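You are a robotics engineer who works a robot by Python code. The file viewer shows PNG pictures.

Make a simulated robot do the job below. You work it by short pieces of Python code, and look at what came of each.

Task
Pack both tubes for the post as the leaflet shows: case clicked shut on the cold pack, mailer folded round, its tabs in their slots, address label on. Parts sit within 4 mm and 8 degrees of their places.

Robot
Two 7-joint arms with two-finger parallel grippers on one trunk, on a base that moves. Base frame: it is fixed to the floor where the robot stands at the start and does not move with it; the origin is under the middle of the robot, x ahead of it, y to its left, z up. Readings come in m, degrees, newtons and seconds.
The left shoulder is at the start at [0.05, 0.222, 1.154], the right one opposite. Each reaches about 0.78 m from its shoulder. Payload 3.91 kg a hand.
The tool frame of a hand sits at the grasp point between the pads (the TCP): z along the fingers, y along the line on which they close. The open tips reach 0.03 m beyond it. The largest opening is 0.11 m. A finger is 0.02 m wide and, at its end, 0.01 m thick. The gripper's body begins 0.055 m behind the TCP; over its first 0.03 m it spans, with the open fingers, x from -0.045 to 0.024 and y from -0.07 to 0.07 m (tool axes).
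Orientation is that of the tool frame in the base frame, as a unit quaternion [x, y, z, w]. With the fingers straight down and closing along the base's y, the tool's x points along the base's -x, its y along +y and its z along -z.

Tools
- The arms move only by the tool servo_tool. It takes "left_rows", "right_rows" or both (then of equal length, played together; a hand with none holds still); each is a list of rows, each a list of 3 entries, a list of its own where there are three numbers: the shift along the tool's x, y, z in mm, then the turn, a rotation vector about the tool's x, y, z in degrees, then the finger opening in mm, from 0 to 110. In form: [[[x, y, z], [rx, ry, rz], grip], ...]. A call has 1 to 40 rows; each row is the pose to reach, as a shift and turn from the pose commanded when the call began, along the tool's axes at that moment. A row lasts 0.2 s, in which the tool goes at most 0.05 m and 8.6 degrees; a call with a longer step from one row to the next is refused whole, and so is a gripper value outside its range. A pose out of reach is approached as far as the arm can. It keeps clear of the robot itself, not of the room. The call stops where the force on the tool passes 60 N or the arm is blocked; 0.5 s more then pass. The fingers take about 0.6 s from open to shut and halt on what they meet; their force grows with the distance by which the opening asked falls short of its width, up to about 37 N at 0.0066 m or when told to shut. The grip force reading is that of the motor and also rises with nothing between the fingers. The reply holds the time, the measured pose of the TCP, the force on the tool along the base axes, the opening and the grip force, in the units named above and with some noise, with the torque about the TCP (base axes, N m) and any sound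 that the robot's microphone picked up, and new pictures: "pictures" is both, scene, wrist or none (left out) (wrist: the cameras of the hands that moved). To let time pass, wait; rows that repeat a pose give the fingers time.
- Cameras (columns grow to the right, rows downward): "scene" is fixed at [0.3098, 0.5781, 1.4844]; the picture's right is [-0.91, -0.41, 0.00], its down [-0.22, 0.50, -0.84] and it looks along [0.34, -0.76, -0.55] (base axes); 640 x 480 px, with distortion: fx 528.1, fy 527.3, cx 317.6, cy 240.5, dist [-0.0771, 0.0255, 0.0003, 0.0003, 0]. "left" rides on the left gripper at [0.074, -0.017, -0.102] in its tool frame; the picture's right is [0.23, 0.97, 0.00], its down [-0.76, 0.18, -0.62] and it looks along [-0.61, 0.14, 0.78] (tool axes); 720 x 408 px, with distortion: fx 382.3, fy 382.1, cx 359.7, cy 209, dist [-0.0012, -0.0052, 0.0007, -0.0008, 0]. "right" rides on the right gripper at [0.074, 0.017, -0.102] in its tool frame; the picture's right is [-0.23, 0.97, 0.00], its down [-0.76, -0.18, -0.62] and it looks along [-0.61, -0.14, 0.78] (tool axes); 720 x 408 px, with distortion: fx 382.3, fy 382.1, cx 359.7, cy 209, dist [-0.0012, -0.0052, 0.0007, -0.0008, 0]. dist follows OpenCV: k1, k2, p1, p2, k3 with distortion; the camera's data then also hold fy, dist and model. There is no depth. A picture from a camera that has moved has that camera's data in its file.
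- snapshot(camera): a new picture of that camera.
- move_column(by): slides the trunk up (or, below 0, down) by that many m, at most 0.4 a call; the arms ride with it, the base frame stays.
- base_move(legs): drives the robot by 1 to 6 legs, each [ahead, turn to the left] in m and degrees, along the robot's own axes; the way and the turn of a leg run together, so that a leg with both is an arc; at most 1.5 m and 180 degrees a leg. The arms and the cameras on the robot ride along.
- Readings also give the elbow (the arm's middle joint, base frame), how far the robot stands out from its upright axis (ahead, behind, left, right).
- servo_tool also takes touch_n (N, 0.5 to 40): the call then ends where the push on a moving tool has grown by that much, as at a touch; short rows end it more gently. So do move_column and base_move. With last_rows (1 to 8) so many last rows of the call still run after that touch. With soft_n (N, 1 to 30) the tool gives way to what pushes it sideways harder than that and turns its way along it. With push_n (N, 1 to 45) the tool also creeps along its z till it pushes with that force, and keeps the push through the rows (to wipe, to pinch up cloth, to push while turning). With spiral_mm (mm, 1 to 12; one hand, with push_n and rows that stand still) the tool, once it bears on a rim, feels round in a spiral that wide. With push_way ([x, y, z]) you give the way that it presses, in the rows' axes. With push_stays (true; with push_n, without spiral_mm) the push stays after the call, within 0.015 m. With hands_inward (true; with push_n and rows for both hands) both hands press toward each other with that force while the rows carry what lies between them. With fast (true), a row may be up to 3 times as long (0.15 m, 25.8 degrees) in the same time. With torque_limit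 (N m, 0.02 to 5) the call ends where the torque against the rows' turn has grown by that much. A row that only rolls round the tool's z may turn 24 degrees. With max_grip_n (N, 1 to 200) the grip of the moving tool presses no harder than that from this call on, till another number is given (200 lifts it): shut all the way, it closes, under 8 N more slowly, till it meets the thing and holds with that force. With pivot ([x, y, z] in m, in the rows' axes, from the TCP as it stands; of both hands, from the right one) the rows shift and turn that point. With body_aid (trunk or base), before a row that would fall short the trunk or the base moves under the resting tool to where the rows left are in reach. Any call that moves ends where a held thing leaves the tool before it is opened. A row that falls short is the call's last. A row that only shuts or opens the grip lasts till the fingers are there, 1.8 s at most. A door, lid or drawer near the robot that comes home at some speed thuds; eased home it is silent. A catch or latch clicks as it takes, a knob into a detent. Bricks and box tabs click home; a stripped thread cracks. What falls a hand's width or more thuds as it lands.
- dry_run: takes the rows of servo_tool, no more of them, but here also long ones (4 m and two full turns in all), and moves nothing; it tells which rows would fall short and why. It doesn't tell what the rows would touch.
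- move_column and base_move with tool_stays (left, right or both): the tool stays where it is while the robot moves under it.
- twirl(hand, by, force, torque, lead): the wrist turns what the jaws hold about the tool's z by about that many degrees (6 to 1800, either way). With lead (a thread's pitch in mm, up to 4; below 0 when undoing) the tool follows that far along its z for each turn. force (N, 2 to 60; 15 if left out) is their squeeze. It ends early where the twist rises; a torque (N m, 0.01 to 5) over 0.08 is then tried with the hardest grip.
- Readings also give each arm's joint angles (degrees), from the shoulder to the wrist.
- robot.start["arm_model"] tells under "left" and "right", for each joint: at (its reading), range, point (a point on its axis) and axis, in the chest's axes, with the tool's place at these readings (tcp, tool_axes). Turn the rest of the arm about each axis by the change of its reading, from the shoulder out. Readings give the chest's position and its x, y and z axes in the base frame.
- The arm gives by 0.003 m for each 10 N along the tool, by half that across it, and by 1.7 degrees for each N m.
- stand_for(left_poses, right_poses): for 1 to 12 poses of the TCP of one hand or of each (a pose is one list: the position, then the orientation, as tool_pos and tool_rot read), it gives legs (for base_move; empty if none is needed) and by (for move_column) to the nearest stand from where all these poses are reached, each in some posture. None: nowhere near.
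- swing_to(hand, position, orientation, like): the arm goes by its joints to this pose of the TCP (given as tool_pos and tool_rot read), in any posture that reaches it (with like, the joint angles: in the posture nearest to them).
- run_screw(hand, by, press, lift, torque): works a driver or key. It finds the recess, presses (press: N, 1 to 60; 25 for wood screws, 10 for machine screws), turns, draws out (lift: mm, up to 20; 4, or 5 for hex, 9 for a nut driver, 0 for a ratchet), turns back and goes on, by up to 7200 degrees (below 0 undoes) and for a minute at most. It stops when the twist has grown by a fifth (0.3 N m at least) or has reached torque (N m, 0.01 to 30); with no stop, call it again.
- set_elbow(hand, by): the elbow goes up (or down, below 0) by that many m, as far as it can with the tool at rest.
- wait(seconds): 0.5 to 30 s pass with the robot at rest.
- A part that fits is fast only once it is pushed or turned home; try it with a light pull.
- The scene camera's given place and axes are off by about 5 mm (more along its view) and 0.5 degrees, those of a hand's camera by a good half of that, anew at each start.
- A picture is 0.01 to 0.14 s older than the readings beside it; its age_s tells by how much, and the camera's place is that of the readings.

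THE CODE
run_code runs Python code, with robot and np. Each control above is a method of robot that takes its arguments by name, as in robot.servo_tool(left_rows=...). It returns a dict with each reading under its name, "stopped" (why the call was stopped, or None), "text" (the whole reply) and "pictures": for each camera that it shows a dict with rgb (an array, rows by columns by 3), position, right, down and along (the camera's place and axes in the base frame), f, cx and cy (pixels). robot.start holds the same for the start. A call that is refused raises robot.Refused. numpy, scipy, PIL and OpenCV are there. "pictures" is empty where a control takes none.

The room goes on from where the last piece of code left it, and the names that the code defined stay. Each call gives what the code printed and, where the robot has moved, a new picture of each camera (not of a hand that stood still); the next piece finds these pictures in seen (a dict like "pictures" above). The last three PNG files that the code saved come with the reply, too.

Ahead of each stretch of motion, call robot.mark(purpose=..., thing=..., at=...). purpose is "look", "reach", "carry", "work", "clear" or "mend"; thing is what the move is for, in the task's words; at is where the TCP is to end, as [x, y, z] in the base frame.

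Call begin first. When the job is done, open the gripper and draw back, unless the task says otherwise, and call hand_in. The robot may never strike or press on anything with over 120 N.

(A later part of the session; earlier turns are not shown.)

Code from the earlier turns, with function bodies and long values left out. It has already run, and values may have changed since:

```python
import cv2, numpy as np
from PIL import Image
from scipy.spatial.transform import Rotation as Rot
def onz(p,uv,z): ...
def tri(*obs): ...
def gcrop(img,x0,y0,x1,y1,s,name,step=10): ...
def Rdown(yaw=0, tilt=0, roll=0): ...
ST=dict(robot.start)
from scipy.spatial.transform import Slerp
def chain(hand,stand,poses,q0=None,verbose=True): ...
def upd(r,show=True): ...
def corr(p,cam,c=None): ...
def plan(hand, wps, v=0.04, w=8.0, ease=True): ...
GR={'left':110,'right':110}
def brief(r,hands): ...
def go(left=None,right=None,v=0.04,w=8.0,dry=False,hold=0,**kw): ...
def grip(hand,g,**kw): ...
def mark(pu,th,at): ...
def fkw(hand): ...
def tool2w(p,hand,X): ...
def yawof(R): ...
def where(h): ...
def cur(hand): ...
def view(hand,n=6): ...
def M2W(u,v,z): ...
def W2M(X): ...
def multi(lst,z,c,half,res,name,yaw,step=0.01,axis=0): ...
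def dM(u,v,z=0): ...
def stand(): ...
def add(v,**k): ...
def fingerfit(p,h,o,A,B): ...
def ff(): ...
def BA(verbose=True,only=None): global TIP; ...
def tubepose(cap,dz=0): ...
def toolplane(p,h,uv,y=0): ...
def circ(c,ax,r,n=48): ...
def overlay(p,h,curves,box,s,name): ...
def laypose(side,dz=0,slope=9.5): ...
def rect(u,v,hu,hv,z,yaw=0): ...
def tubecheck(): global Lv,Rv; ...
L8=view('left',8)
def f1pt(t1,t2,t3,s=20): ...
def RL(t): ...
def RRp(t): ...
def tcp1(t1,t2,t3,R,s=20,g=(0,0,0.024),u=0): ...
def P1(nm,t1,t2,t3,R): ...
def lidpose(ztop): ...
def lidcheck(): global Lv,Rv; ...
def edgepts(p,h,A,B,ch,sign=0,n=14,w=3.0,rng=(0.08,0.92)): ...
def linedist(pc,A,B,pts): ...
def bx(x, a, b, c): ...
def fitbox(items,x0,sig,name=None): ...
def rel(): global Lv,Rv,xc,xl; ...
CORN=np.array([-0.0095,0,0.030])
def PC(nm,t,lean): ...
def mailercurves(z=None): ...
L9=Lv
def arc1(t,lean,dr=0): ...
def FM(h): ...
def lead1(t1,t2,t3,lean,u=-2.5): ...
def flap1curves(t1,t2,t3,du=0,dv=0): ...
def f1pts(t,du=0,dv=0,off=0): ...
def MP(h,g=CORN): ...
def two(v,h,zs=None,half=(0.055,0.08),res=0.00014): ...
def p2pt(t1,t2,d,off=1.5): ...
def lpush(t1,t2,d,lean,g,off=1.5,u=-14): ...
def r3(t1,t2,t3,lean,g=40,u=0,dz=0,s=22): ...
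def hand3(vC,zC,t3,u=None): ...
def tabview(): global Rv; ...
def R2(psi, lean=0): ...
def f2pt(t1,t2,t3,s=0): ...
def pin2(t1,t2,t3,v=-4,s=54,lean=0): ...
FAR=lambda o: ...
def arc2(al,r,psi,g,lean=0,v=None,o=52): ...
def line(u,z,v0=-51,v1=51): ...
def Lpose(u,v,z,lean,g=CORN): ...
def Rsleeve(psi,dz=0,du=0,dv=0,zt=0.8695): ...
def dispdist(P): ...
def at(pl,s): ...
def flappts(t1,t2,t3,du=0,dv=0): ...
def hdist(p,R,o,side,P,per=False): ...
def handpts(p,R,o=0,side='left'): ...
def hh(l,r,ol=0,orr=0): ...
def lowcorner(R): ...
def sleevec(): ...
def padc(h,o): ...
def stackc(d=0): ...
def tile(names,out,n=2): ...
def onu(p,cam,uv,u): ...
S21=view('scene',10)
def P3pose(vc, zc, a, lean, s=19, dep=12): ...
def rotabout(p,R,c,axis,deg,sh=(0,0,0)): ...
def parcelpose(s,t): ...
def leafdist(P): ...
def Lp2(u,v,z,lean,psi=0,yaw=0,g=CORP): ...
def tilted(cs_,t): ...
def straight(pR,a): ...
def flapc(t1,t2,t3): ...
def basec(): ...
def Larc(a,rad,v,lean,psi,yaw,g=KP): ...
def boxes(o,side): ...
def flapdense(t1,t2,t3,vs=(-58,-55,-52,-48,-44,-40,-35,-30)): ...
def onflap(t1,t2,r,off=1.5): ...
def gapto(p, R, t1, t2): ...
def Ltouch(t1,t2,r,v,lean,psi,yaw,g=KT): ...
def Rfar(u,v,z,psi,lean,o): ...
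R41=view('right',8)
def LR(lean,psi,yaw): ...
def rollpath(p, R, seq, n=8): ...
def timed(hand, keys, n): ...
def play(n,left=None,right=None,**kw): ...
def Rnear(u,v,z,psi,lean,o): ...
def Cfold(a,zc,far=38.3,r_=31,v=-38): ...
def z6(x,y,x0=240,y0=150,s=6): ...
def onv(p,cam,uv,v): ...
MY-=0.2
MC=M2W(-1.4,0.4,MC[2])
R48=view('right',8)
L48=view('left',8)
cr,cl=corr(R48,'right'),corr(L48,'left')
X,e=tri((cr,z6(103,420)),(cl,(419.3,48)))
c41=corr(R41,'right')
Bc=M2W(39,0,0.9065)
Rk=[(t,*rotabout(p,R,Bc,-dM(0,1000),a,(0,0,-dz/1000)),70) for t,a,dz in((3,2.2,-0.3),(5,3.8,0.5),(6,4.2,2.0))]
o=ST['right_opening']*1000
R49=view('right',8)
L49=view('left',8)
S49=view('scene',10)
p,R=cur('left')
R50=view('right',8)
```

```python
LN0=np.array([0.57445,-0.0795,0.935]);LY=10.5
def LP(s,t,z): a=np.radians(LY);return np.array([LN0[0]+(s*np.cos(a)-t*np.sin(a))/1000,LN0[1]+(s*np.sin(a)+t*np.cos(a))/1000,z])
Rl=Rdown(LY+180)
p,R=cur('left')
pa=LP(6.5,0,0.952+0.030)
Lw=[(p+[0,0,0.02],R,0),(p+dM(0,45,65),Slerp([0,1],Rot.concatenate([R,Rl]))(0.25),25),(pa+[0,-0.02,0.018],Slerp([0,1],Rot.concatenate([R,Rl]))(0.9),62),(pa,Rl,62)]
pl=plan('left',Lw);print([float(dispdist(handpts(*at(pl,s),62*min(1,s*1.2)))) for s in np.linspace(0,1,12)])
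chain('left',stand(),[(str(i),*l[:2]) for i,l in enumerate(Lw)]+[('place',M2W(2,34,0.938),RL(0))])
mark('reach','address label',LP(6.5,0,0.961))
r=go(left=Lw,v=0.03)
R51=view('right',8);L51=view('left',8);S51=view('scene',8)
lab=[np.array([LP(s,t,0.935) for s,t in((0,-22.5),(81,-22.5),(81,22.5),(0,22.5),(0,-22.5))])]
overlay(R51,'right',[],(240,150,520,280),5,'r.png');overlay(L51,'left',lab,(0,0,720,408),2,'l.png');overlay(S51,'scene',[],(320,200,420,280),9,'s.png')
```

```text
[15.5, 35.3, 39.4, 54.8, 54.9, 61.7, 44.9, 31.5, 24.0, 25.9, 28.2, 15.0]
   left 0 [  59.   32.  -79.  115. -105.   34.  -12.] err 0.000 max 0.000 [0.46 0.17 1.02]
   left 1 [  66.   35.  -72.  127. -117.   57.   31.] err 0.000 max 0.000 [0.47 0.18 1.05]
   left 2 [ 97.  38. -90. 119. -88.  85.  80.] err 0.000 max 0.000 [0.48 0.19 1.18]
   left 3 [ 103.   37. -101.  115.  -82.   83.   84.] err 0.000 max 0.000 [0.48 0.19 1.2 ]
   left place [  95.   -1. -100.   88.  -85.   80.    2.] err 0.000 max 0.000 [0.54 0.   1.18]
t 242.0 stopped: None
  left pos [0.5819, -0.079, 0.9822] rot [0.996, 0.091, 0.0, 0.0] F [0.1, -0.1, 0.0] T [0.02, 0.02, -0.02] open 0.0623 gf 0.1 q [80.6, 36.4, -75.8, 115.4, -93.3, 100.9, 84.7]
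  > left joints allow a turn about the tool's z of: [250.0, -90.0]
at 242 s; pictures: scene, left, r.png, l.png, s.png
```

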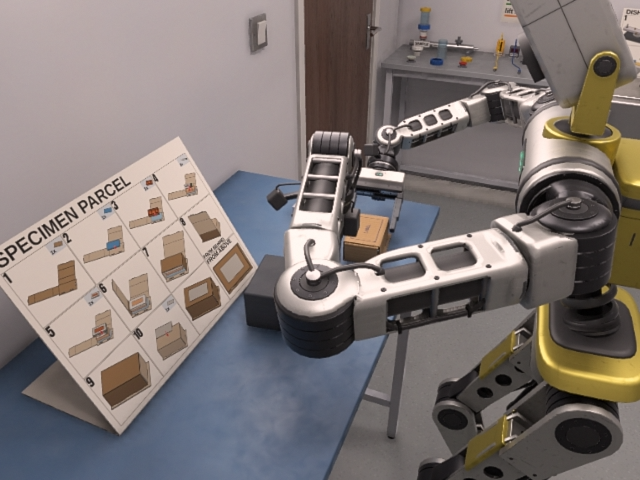

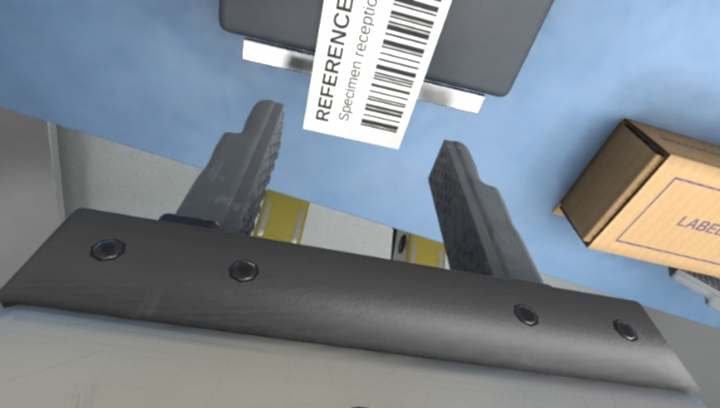

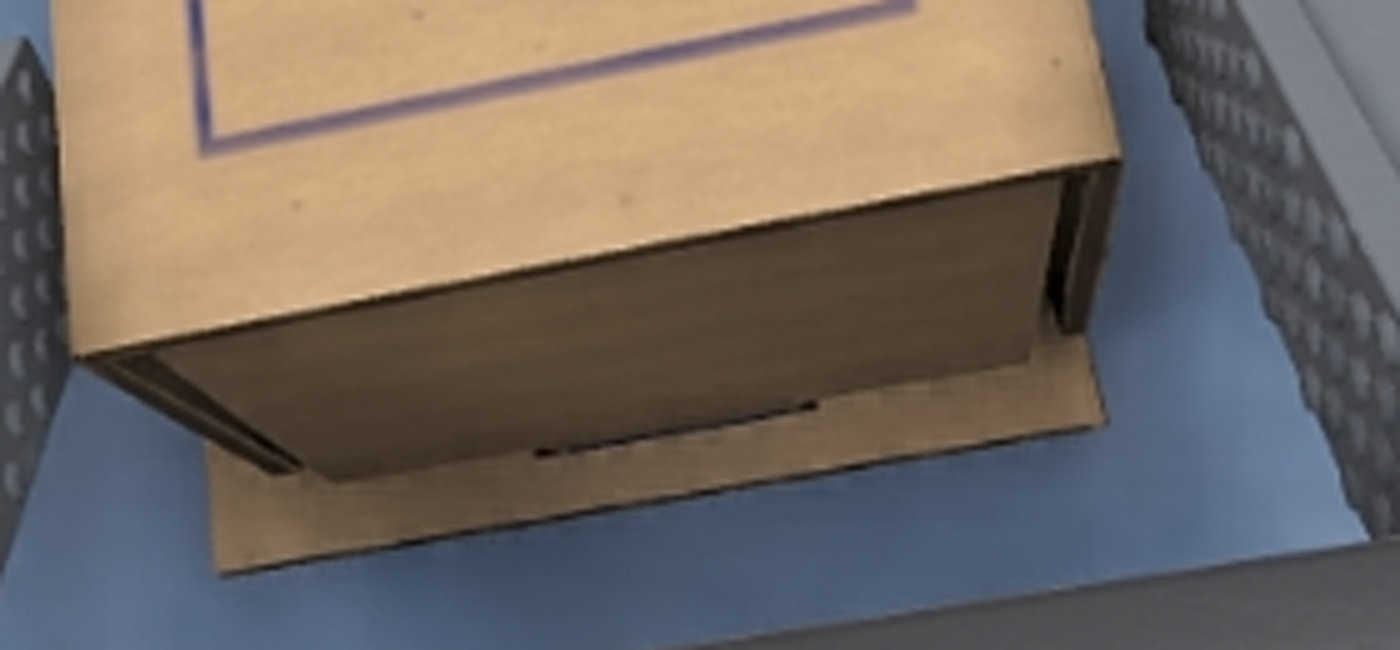

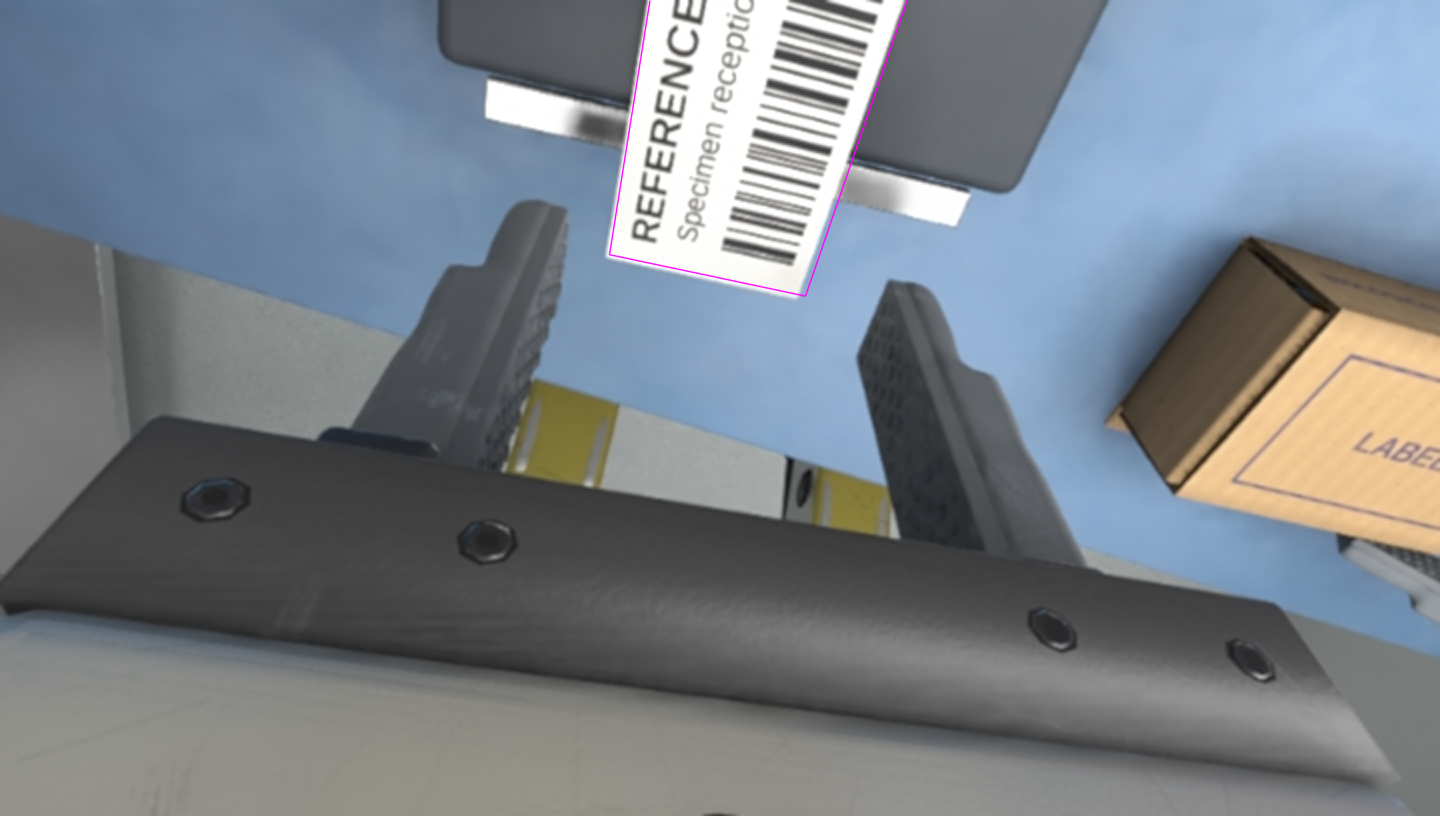

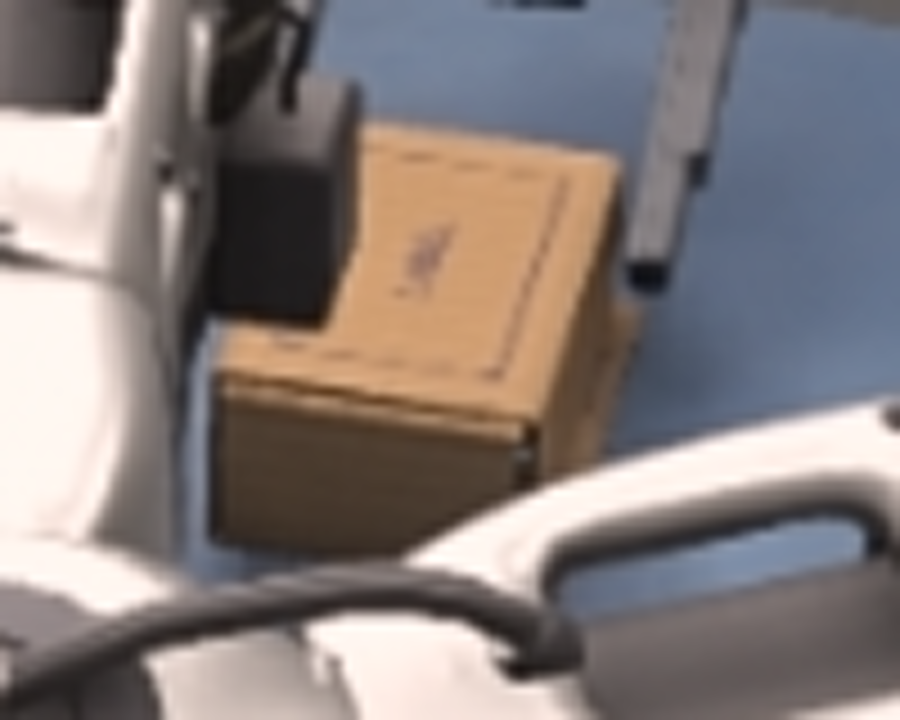

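```python
c51,c8,c9=corr(L51,'left'),corr(L8,'left'),corr(L9,'left')
def subcorner(img,uv,w=4):
    g=cv2.cvtColor(img,cv2.COLOR_RGB2GRAY);c=np.array([[uv]],np.float32);return tuple(cv2.cornerSubPix(g,c,(w,w),(-1,-1),(3,40,0.01))[0,0].astype(float))
a=subcorner(L51['rgb'],(303,128));b=subcorner(L51['rgb'],(398.5,149));print(a,b)
a8=subcorner(L8['rgb'],(655/1.6,342/1.6));b8=subcorner(L8['rgb'],(654/1.6,249/1.6));a9=subcorner(L9['rgb'],(303/1.6,(725-653)/1.6))
XA,e=tri((c51,a),(c8,a8),(c9,a9));print(XA,e);XB,e=tri((c51,b),(c8,b8));print(XB,e,np.linalg.norm(XA-XB))
for z in(0.934,0.935,0.936):
    A_,B_=onz(c51,a,z),onz(c51,b,z);print(z,A_,B_,np.linalg.norm(A_-B_),np.degrees(np.arctan2(*(B_-A_)[[1,0]]))+90)
print('bar',[onz(c51,uv,0.9335) for uv in((242.5,59.5),(478,112.5))])
print('far',[onz(c8,subcorner(L8['rgb'],(x/1.6,y/1.6)),0.935) for x,y in((447,317),(461,218))],onz(c8,a8,0.935),onz(c8,b8,0.935))
multi([(R51,'right'),(L51,'left')],0.908,M2W(0,0,0.908),(0.055,0.075),0.000125,'a.png',MY,0.01)
```

```text
(np.float64(302.43023681640625), np.float64(128.01449584960938)) (np.float64(397.97784423828125), np.float64(148.94686889648438))
[ 0.5699 -0.0573  0.9352] [0.4, 0.7, 0.4]
[ 0.5787 -0.0992  0.9378] [0.3, 0.3] 0.042949267334066565
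0.934 [ 0.5689 -0.057   0.934 ] [ 0.5766 -0.1007  0.934 ] 0.044323860495984135 9.984050956299498
0.935 [ 0.5694 -0.057   0.935 ] [ 0.5771 -0.1003  0.935 ] 0.0440383901479026 9.984050956299583
0.936 [ 0.5699 -0.0569  0.936 ] [ 0.5775 -0.1     0.936 ] 0.043752919799821044 9.984050956299527
bar [array([ 0.5874, -0.0258,  0.9335]), array([ 0.6063, -0.1244,  0.9335])]
far [array([ 0.649 , -0.0432,  0.935 ]), array([ 0.6572, -0.0869,  0.935 ])] [ 0.5704 -0.0578  0.935 ] [ 0.5784 -0.1011  0.935 ]
at 242 s; pictures: a.png
```

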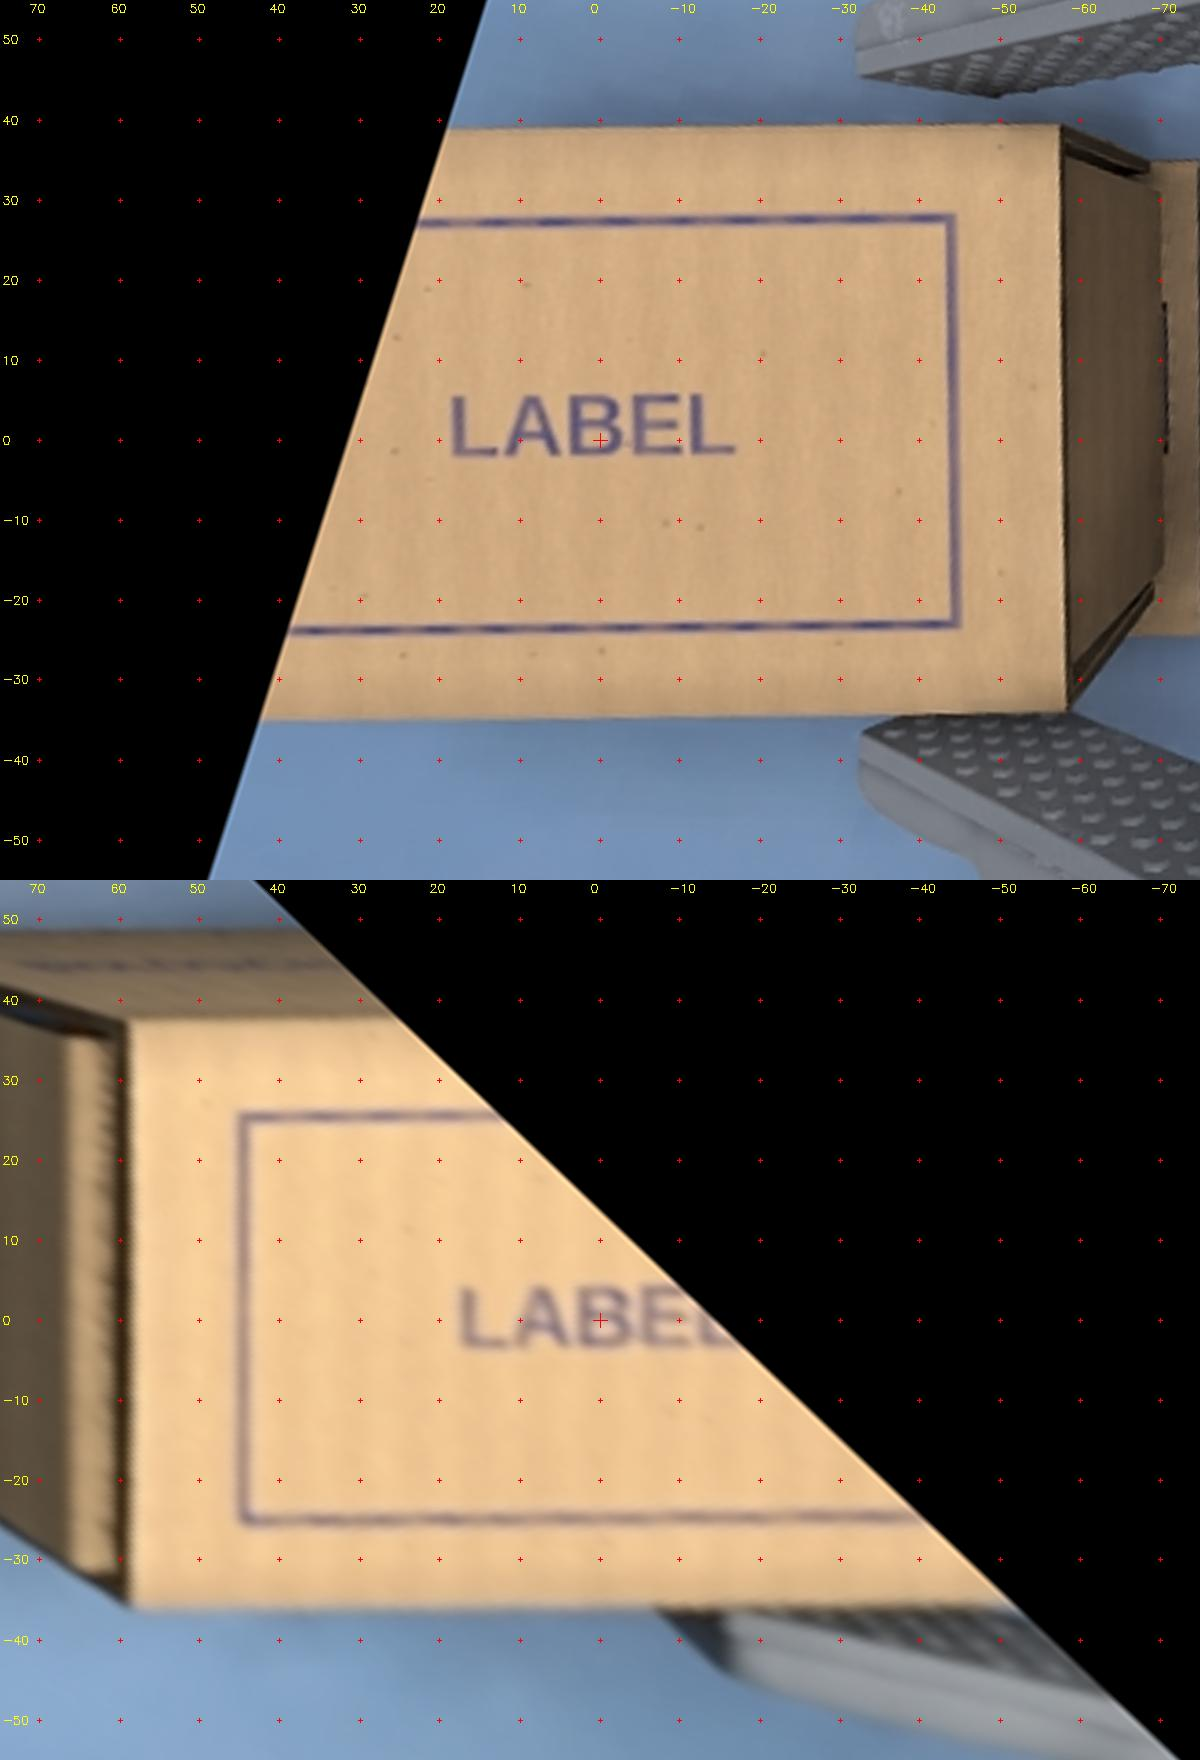

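```python
MC=M2W(1.3,0.3,MC[2]);MY+=0.6
LN0=np.array([0.5735,-0.0788,0.935]);LY=10.1;Rl=Rdown(LY+180)
def Rtip(u,v,z,lean): R=RRp(lean);return M2W(u,v,z)-R.apply(CORN),R
p,R=cur('right')
mark('reach','address label',LP(9,0,0.9615))
r=go(left=[(LP(9,0,0.9615),Rl,53)],right=[(p+dM(0,-32,22),R,86),(*Rtip(0,-80,0.930,-62),86)],v=0.012)
r=grip('left',0,max_grip_n=2.5)
L52=view('left',8)
lab=[np.array([LP(s,t,0.935) for s,t in((0,-22.1),(80.5,-22.1),(80.5,22.1),(0,22.1),(0,-22.1))])]
overlay(L52,'left',lab,(180,0,560,260),4,'l.png')
print((cur('left')[0]-LP(9,0,0.9615))*1000)
```

```text
t 243.9 stopped: None
  left pos [0.5832, -0.077, 0.9593] rot [0.996, 0.086, 0.001, -0.003] F [-0.1, -0.4, 0.4] T [0.0, 0.01, 0.02] open 0.0519 gf 0.1 q [78.3, 36.8, -77.6, 115.0, -96.4, 99.1, 83.0]
  right pos [0.6076, -0.4111, 0.9524] rot [0.561, 0.649, 0.335, -0.39] F [-0.2, 0.3, 0.2] T [-0.02, 0.03, -0.02] open 0.0855 gf 0.1 q [56.9, 73.4, -71.9, 101.2, -37.4, 64.7, -90.0]
  > left joints allow a turn about the tool's z of: [250.0, -90.0]
  > right joints allow a turn about the tool's z of: [270.0, -90.0]
t 246.8 stopped: None
  left pos [0.5832, -0.0765, 0.9595] rot [0.996, 0.086, 0.001, -0.001] F [-0.2, 0.6, 0.0] T [-0.02, -0.02, 0.02] open 0.0147 gf 4.9 q [78.1, 37.2, -77.5, 115.3, -96.5, 98.8, 82.9]
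  > left_mean force: [-0.15, -0.15, 0.0]
  > right_mean force: [0.06, -0.02, -0.06]
  > left joints allow a turn about the tool's z of: [250.0, -90.0]
[ 0.8175  0.6715 -1.955 ]
at 247 s; pictures: scene, right, left, l.png
```

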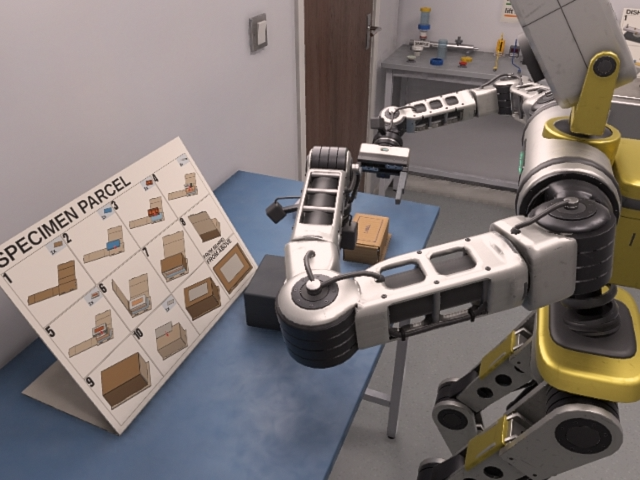

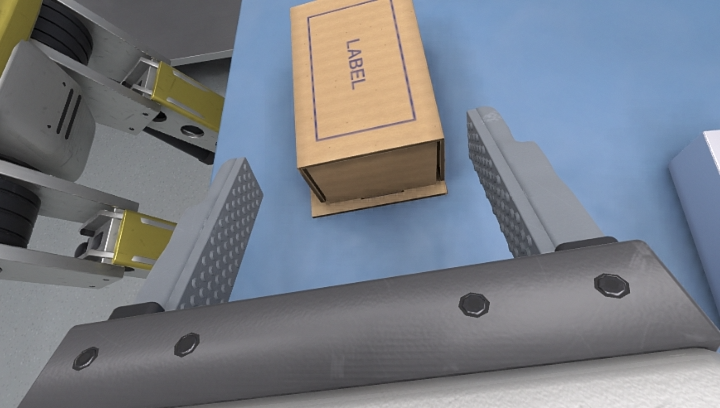

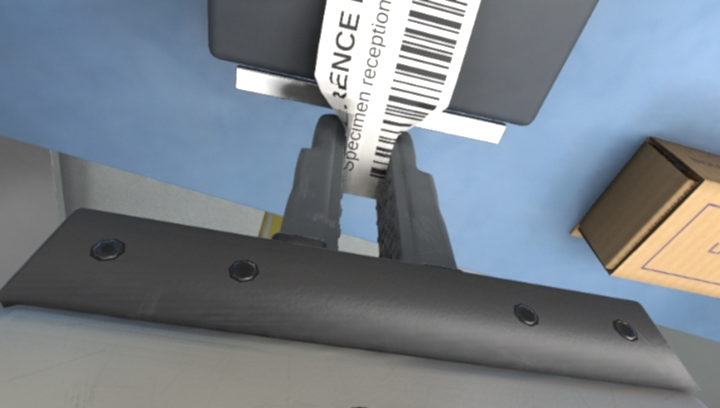

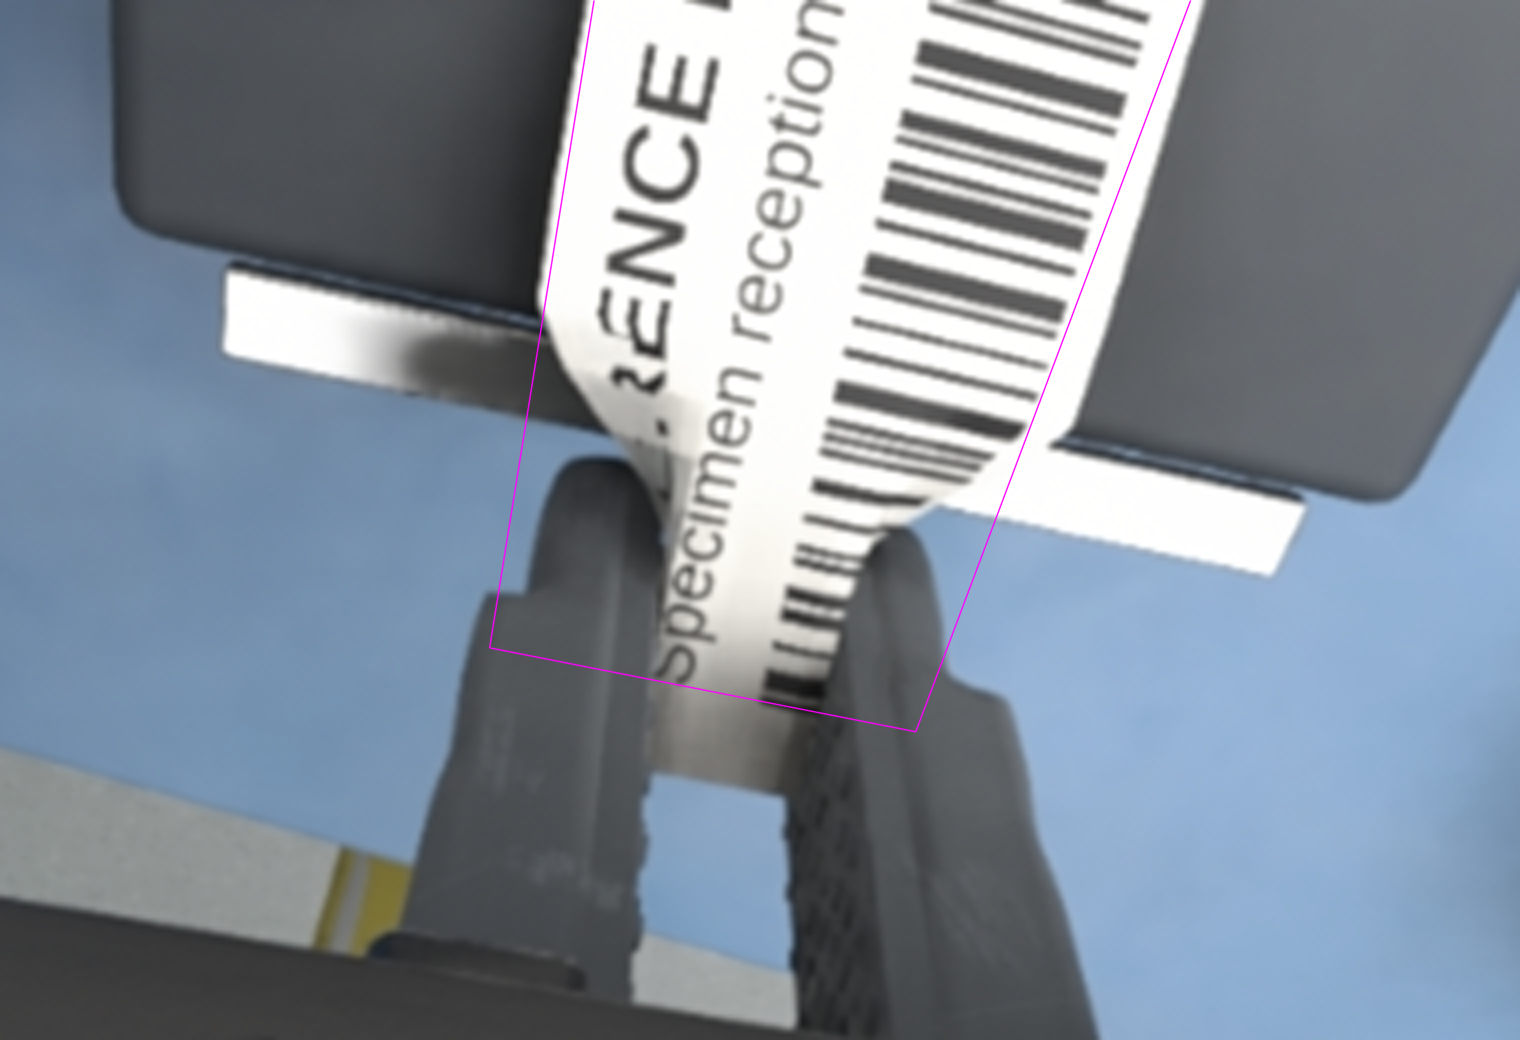

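```python
mark('mend','address label',cur('left')[0])
r=robot.servo_tool(left_rows=[[[0,0,0],[0,0,0],g] for g in(23,31,39)],max_grip_n=200);upd(r,False);GR['left']=39;brief(r,['left'])
L53=view('left',8);S53=view('scene',8)
overlay(L53,'left',lab,(180,0,560,260),4,'l.png')
```

```text
t 247.7 stopped: None
  left pos [0.5825, -0.0766, 0.9587] rot [0.996, 0.086, 0.001, -0.001] F [0.3, 0.0, 0.8] T [-0.01, 0.0, 0.02] open 0.0386 gf 0.4 q [78.1, 37.2, -77.5, 115.3, -96.5, 98.8, 82.9]
  > left_mean force: [-0.17, -0.04, 0.09]
  > right_mean force: [-0.18, 0.11, 0.16]
  > left joints allow a turn about the tool's z of: [250.0, -90.0]
at 248 s; pictures: scene, left, l.png
```

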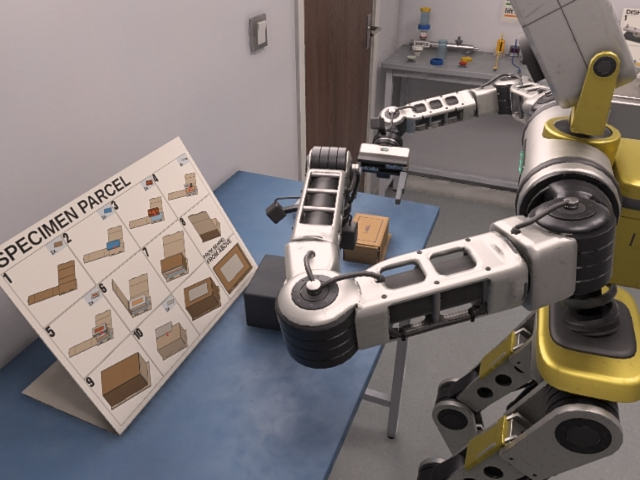

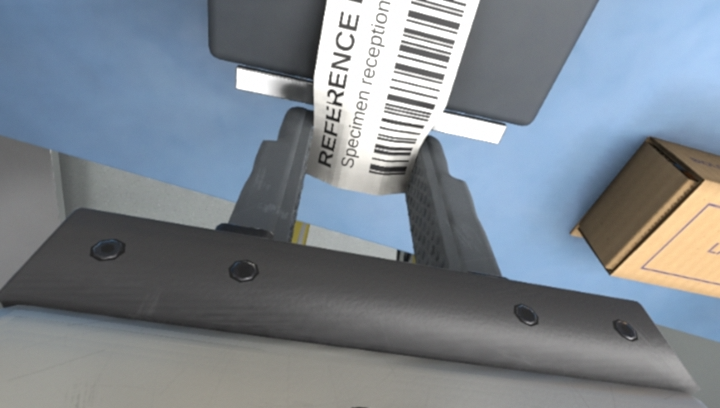

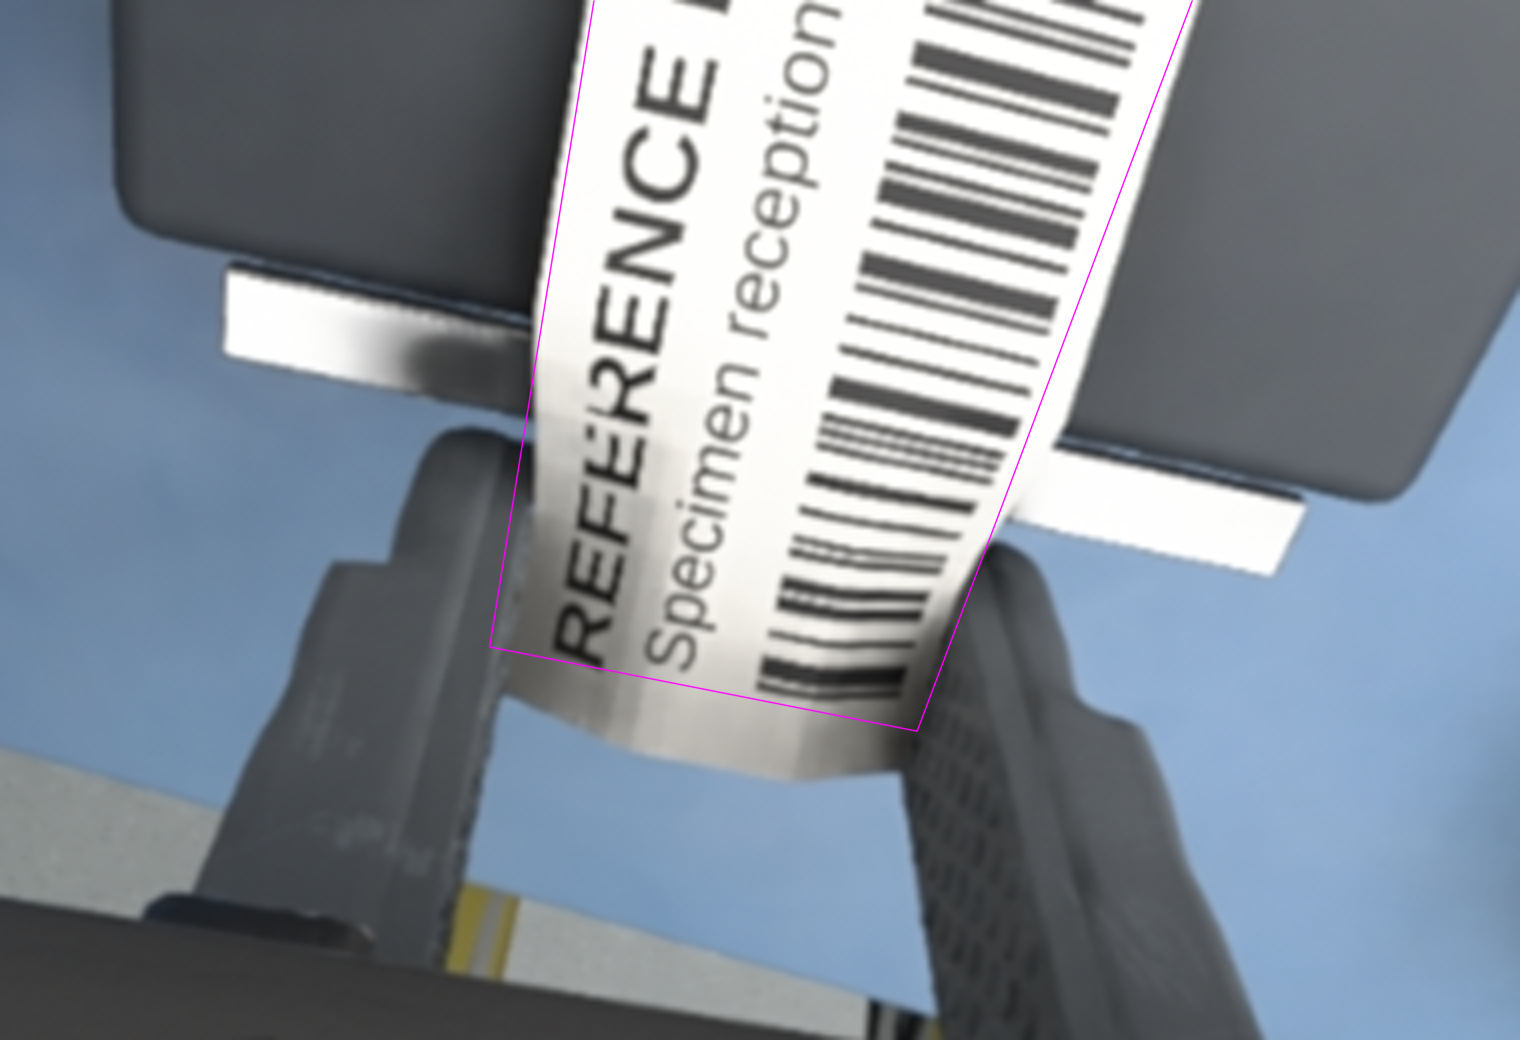

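```python
r=robot.servo_tool(left_rows=[[[0,0,0],[0,0,0],g] for g in(44,52)]);upd(r,False);GR['left']=52;brief(r,['left'])
L54=view('left',8)
overlay(L54,'left',lab,(180,0,560,260),4,'l.png')
def Rside(yaw,th,sgn):
    a,t=np.radians([yaw,th]);z=np.array([np.cos(a)*np.cos(t),np.sin(a)*np.cos(t),-np.sin(t)]);x=sgn*np.array([-np.sin(a),np.cos(a),0]);return Rot.from_matrix(np.c_[x,np.cross(z,x),z])
TIP=np.array([0.0005,0,0.03])
for sgn in(1,-1):
  for th in(28,36):
    for dx in(0,-0.06):
        st=list(stand());st[0]+=dx
        Ra=Rside(LY,th,sgn);Rb=Rside(MY-90,26,sgn);print(sgn,th,dx)
        chain('left',st,[('mid',LP(-10,0,0.99),Slerp([0,1],Rot.concatenate([Rl,Ra]))(0.5)),('pre',LP(-8,0,0.945)-Ra.apply(TIP),Ra),('pinch',LP(15,0,0.937)-Ra.apply(TIP),Ra),('peel',LP(15,0,0.985)-Ra.apply(TIP),Ra),('place',M2W(0,25,0.919)-Rb.apply(TIP),Rb)])
```

```text
t 248.5 stopped: None
  left pos [0.5825, -0.0766, 0.9587] rot [0.996, 0.086, 0.001, -0.001] F [-0.2, 0.1, -0.4] T [0.01, 0.01, -0.02] open 0.0519 gf 0.1 q [78.1, 37.2, -77.5, 115.3, -96.5, 98.8, 82.9]
  > left_mean force: [0.16, 0.0, 0.1]
  > right_mean force: [-0.15, -0.26, 0.13]
  > left joints allow a turn about the tool's z of: [250.0, -90.0]
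1 28 0
   left mid [  85.   48.  -86.  143. -125.   85.  143.] err 0.000 max 0.000 [0.45 0.23 1.14]
   left pre [  58.   33.  -97.  143. -163.  114.  171.] err 0.165 max 0.165 [0.46 0.17 1.01]
   left pinch [  59.   35.  -95.  143. -163.  114.  171.] err 0.154 max 0.162 [0.45 0.18 1.02]
   left peel [  62.   32.  -87.  143. -163.  114.  171.] err 0.107 max 0.144 [0.47 0.17 1.03]
   left place [  49.   33.  -70.  113. -102.   36.   67.] err 0.000 max 0.095 [0.44 0.17 0.99]
1 28 -0.06
   left mid [  86.   46.  -87.  130. -123.   79.  134.] err 0.000 max 0.000 [0.39 0.23 1.14]
   left pre [  61.   35.  -90.  140. -163.  109.  171.] err 0.125 max 0.125 [0.4  0.18 1.03]
   left pinch [  60.   36.  -89.  136. -163.  104.  171.] err 0.119 max 0.124 [0.4  0.18 1.03]
   left peel [  64.   34.  -83.  138. -163.  109.  171.] err 0.074 max 0.110 [0.41 0.18 1.04]
   left place [ 54.  28. -71.  99. -87.  37.  53.] err 0.000 max 0.058 [0.4  0.15 1.  ]
1 36 0
   left mid [  88.   47.  -88.  140. -118.   84.  143.] err 0.000 max 0.000 [0.45 0.23 1.15]
   left pre [  54.   32.  -85.  143. -163.  114.  171.] err 0.101 max 0.101 [0.45 0.17 1.  ]
   left pinch [  54.   34.  -84.  143. -163.  114.  171.] err 0.090 max 0.098 [0.45 0.18 1.  ]
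   left peel [  58.   30.  -75.  143. -163.  114.  171.] err 0.052 max 0.080 [0.47 0.16 1.02]
   left place [  50.   33.  -72.  113. -102.   35.   67.] err 0.000 max 0.038 [0.44 0.17 0.99]
1 36 -0.06
   left mid [  89.   44.  -89.  127. -117.   79.  134.] err 0.000 max 0.000 [0.4  0.22 1.15]
   left pre [  57.   33.  -80.  138. -163.  110.  171.] err 0.061 max 0.061 [0.4  0.17 1.01]
   left pinch [  57.   34.  -79.  133. -163.  105.  171.] err 0.054 max 0.059 [0.39 0.18 1.02]
   left peel [  60.   32.  -72.  135. -163.  111.  171.] err 0.011 max 0.046 [0.41 0.17 1.03]
   left place [ 55.  29. -72.  99. -87.  36.  53.] err 0.000 max 0.008 [0.4  0.15 1.  ]
-1 28 0
   left mid [ 116.   22. -114.  132. -103.   89.   73.] err 0.000 max 0.000 [0.5  0.12 1.27]
   left pre [ 118.   -5. -139.  143. -139.  100.   77.] err 0.024 max 0.024 [ 0.52 -0.01  1.28]
   left pinch [ 115.    1. -141.  143. -145.   98.   71.] err 0.000 max 0.019 [0.52 0.02 1.26]
   left peel [ 124.    7. -134.  143. -138.   95.   64.] err 0.030 max 0.030 [0.5  0.05 1.31]
   left place [  70.   35.  -95.  112.  -96.   18. -108.] err 0.000 max 0.085 [0.48 0.18 1.06]
-1 28 -0.06
   left mid [ 112.   23. -113.  120. -107.   88.   62.] err 0.000 max 0.000 [0.44 0.13 1.25]
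   left pre [ 112.   10. -136.  138. -149.   95.   57.] err 0.000 max 0.000 [0.46 0.07 1.25]
   left pinch [ 109.   15. -135.  134. -153.   93.   51.] err 0.000 max 0.000 [0.46 0.09 1.24]
   left peel [ 115.   20. -129.  137. -147.   92.   45.] err 0.000 max 0.000 [0.44 0.11 1.26]
   left place [  68.   30.  -88.   99.  -74.   25. -131.] err 0.000 max 0.050 [0.42 0.16 1.05]
-1 36 0
   left mid [ 114.   25. -112.  131. -101.   88.   69.] err 0.000 max 0.000 [0.5  0.14 1.26]
   left pre [ 117.    8. -133.  143. -138.   94.   63.] err 0.029 max 0.029 [0.52 0.06 1.27]
   left pinch [ 112.   14. -133.  143. -143.   94.   55.] err 0.003 max 0.024 [0.52 0.09 1.25]
   left peel [ 120.   19. -125.  143. -134.   92.   49.] err 0.024 max 0.024 [0.5  0.11 1.29]
   left place [  78.   34. -104.  112.  -93.   12. -106.] err 0.000 max 0.032 [0.49 0.18 1.09]
-1 36 -0.06
   left mid [ 110.   25. -111.  119. -104.   87.   57.] err 0.000 max 0.000 [0.44 0.14 1.24]
   left pre [ 109.   21. -127.  137. -144.   91.   44.] err 0.000 max 0.000 [0.45 0.12 1.24]
   left pinch [ 105.   24. -125.  133. -148.   89.   38.] err 0.000 max 0.000 [0.45 0.14 1.22]
   left peel [ 112.   27. -120.  136. -139.   88.   33.] err 0.000 max 0.000 [0.43 0.15 1.24]
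   left place [ 102.   18. -133.   99. -122.  -17.  -57.] err 0.000 max 0.000 [0.46 0.11 1.2 ]
at 249 s; pictures: scene, left, l.png
```

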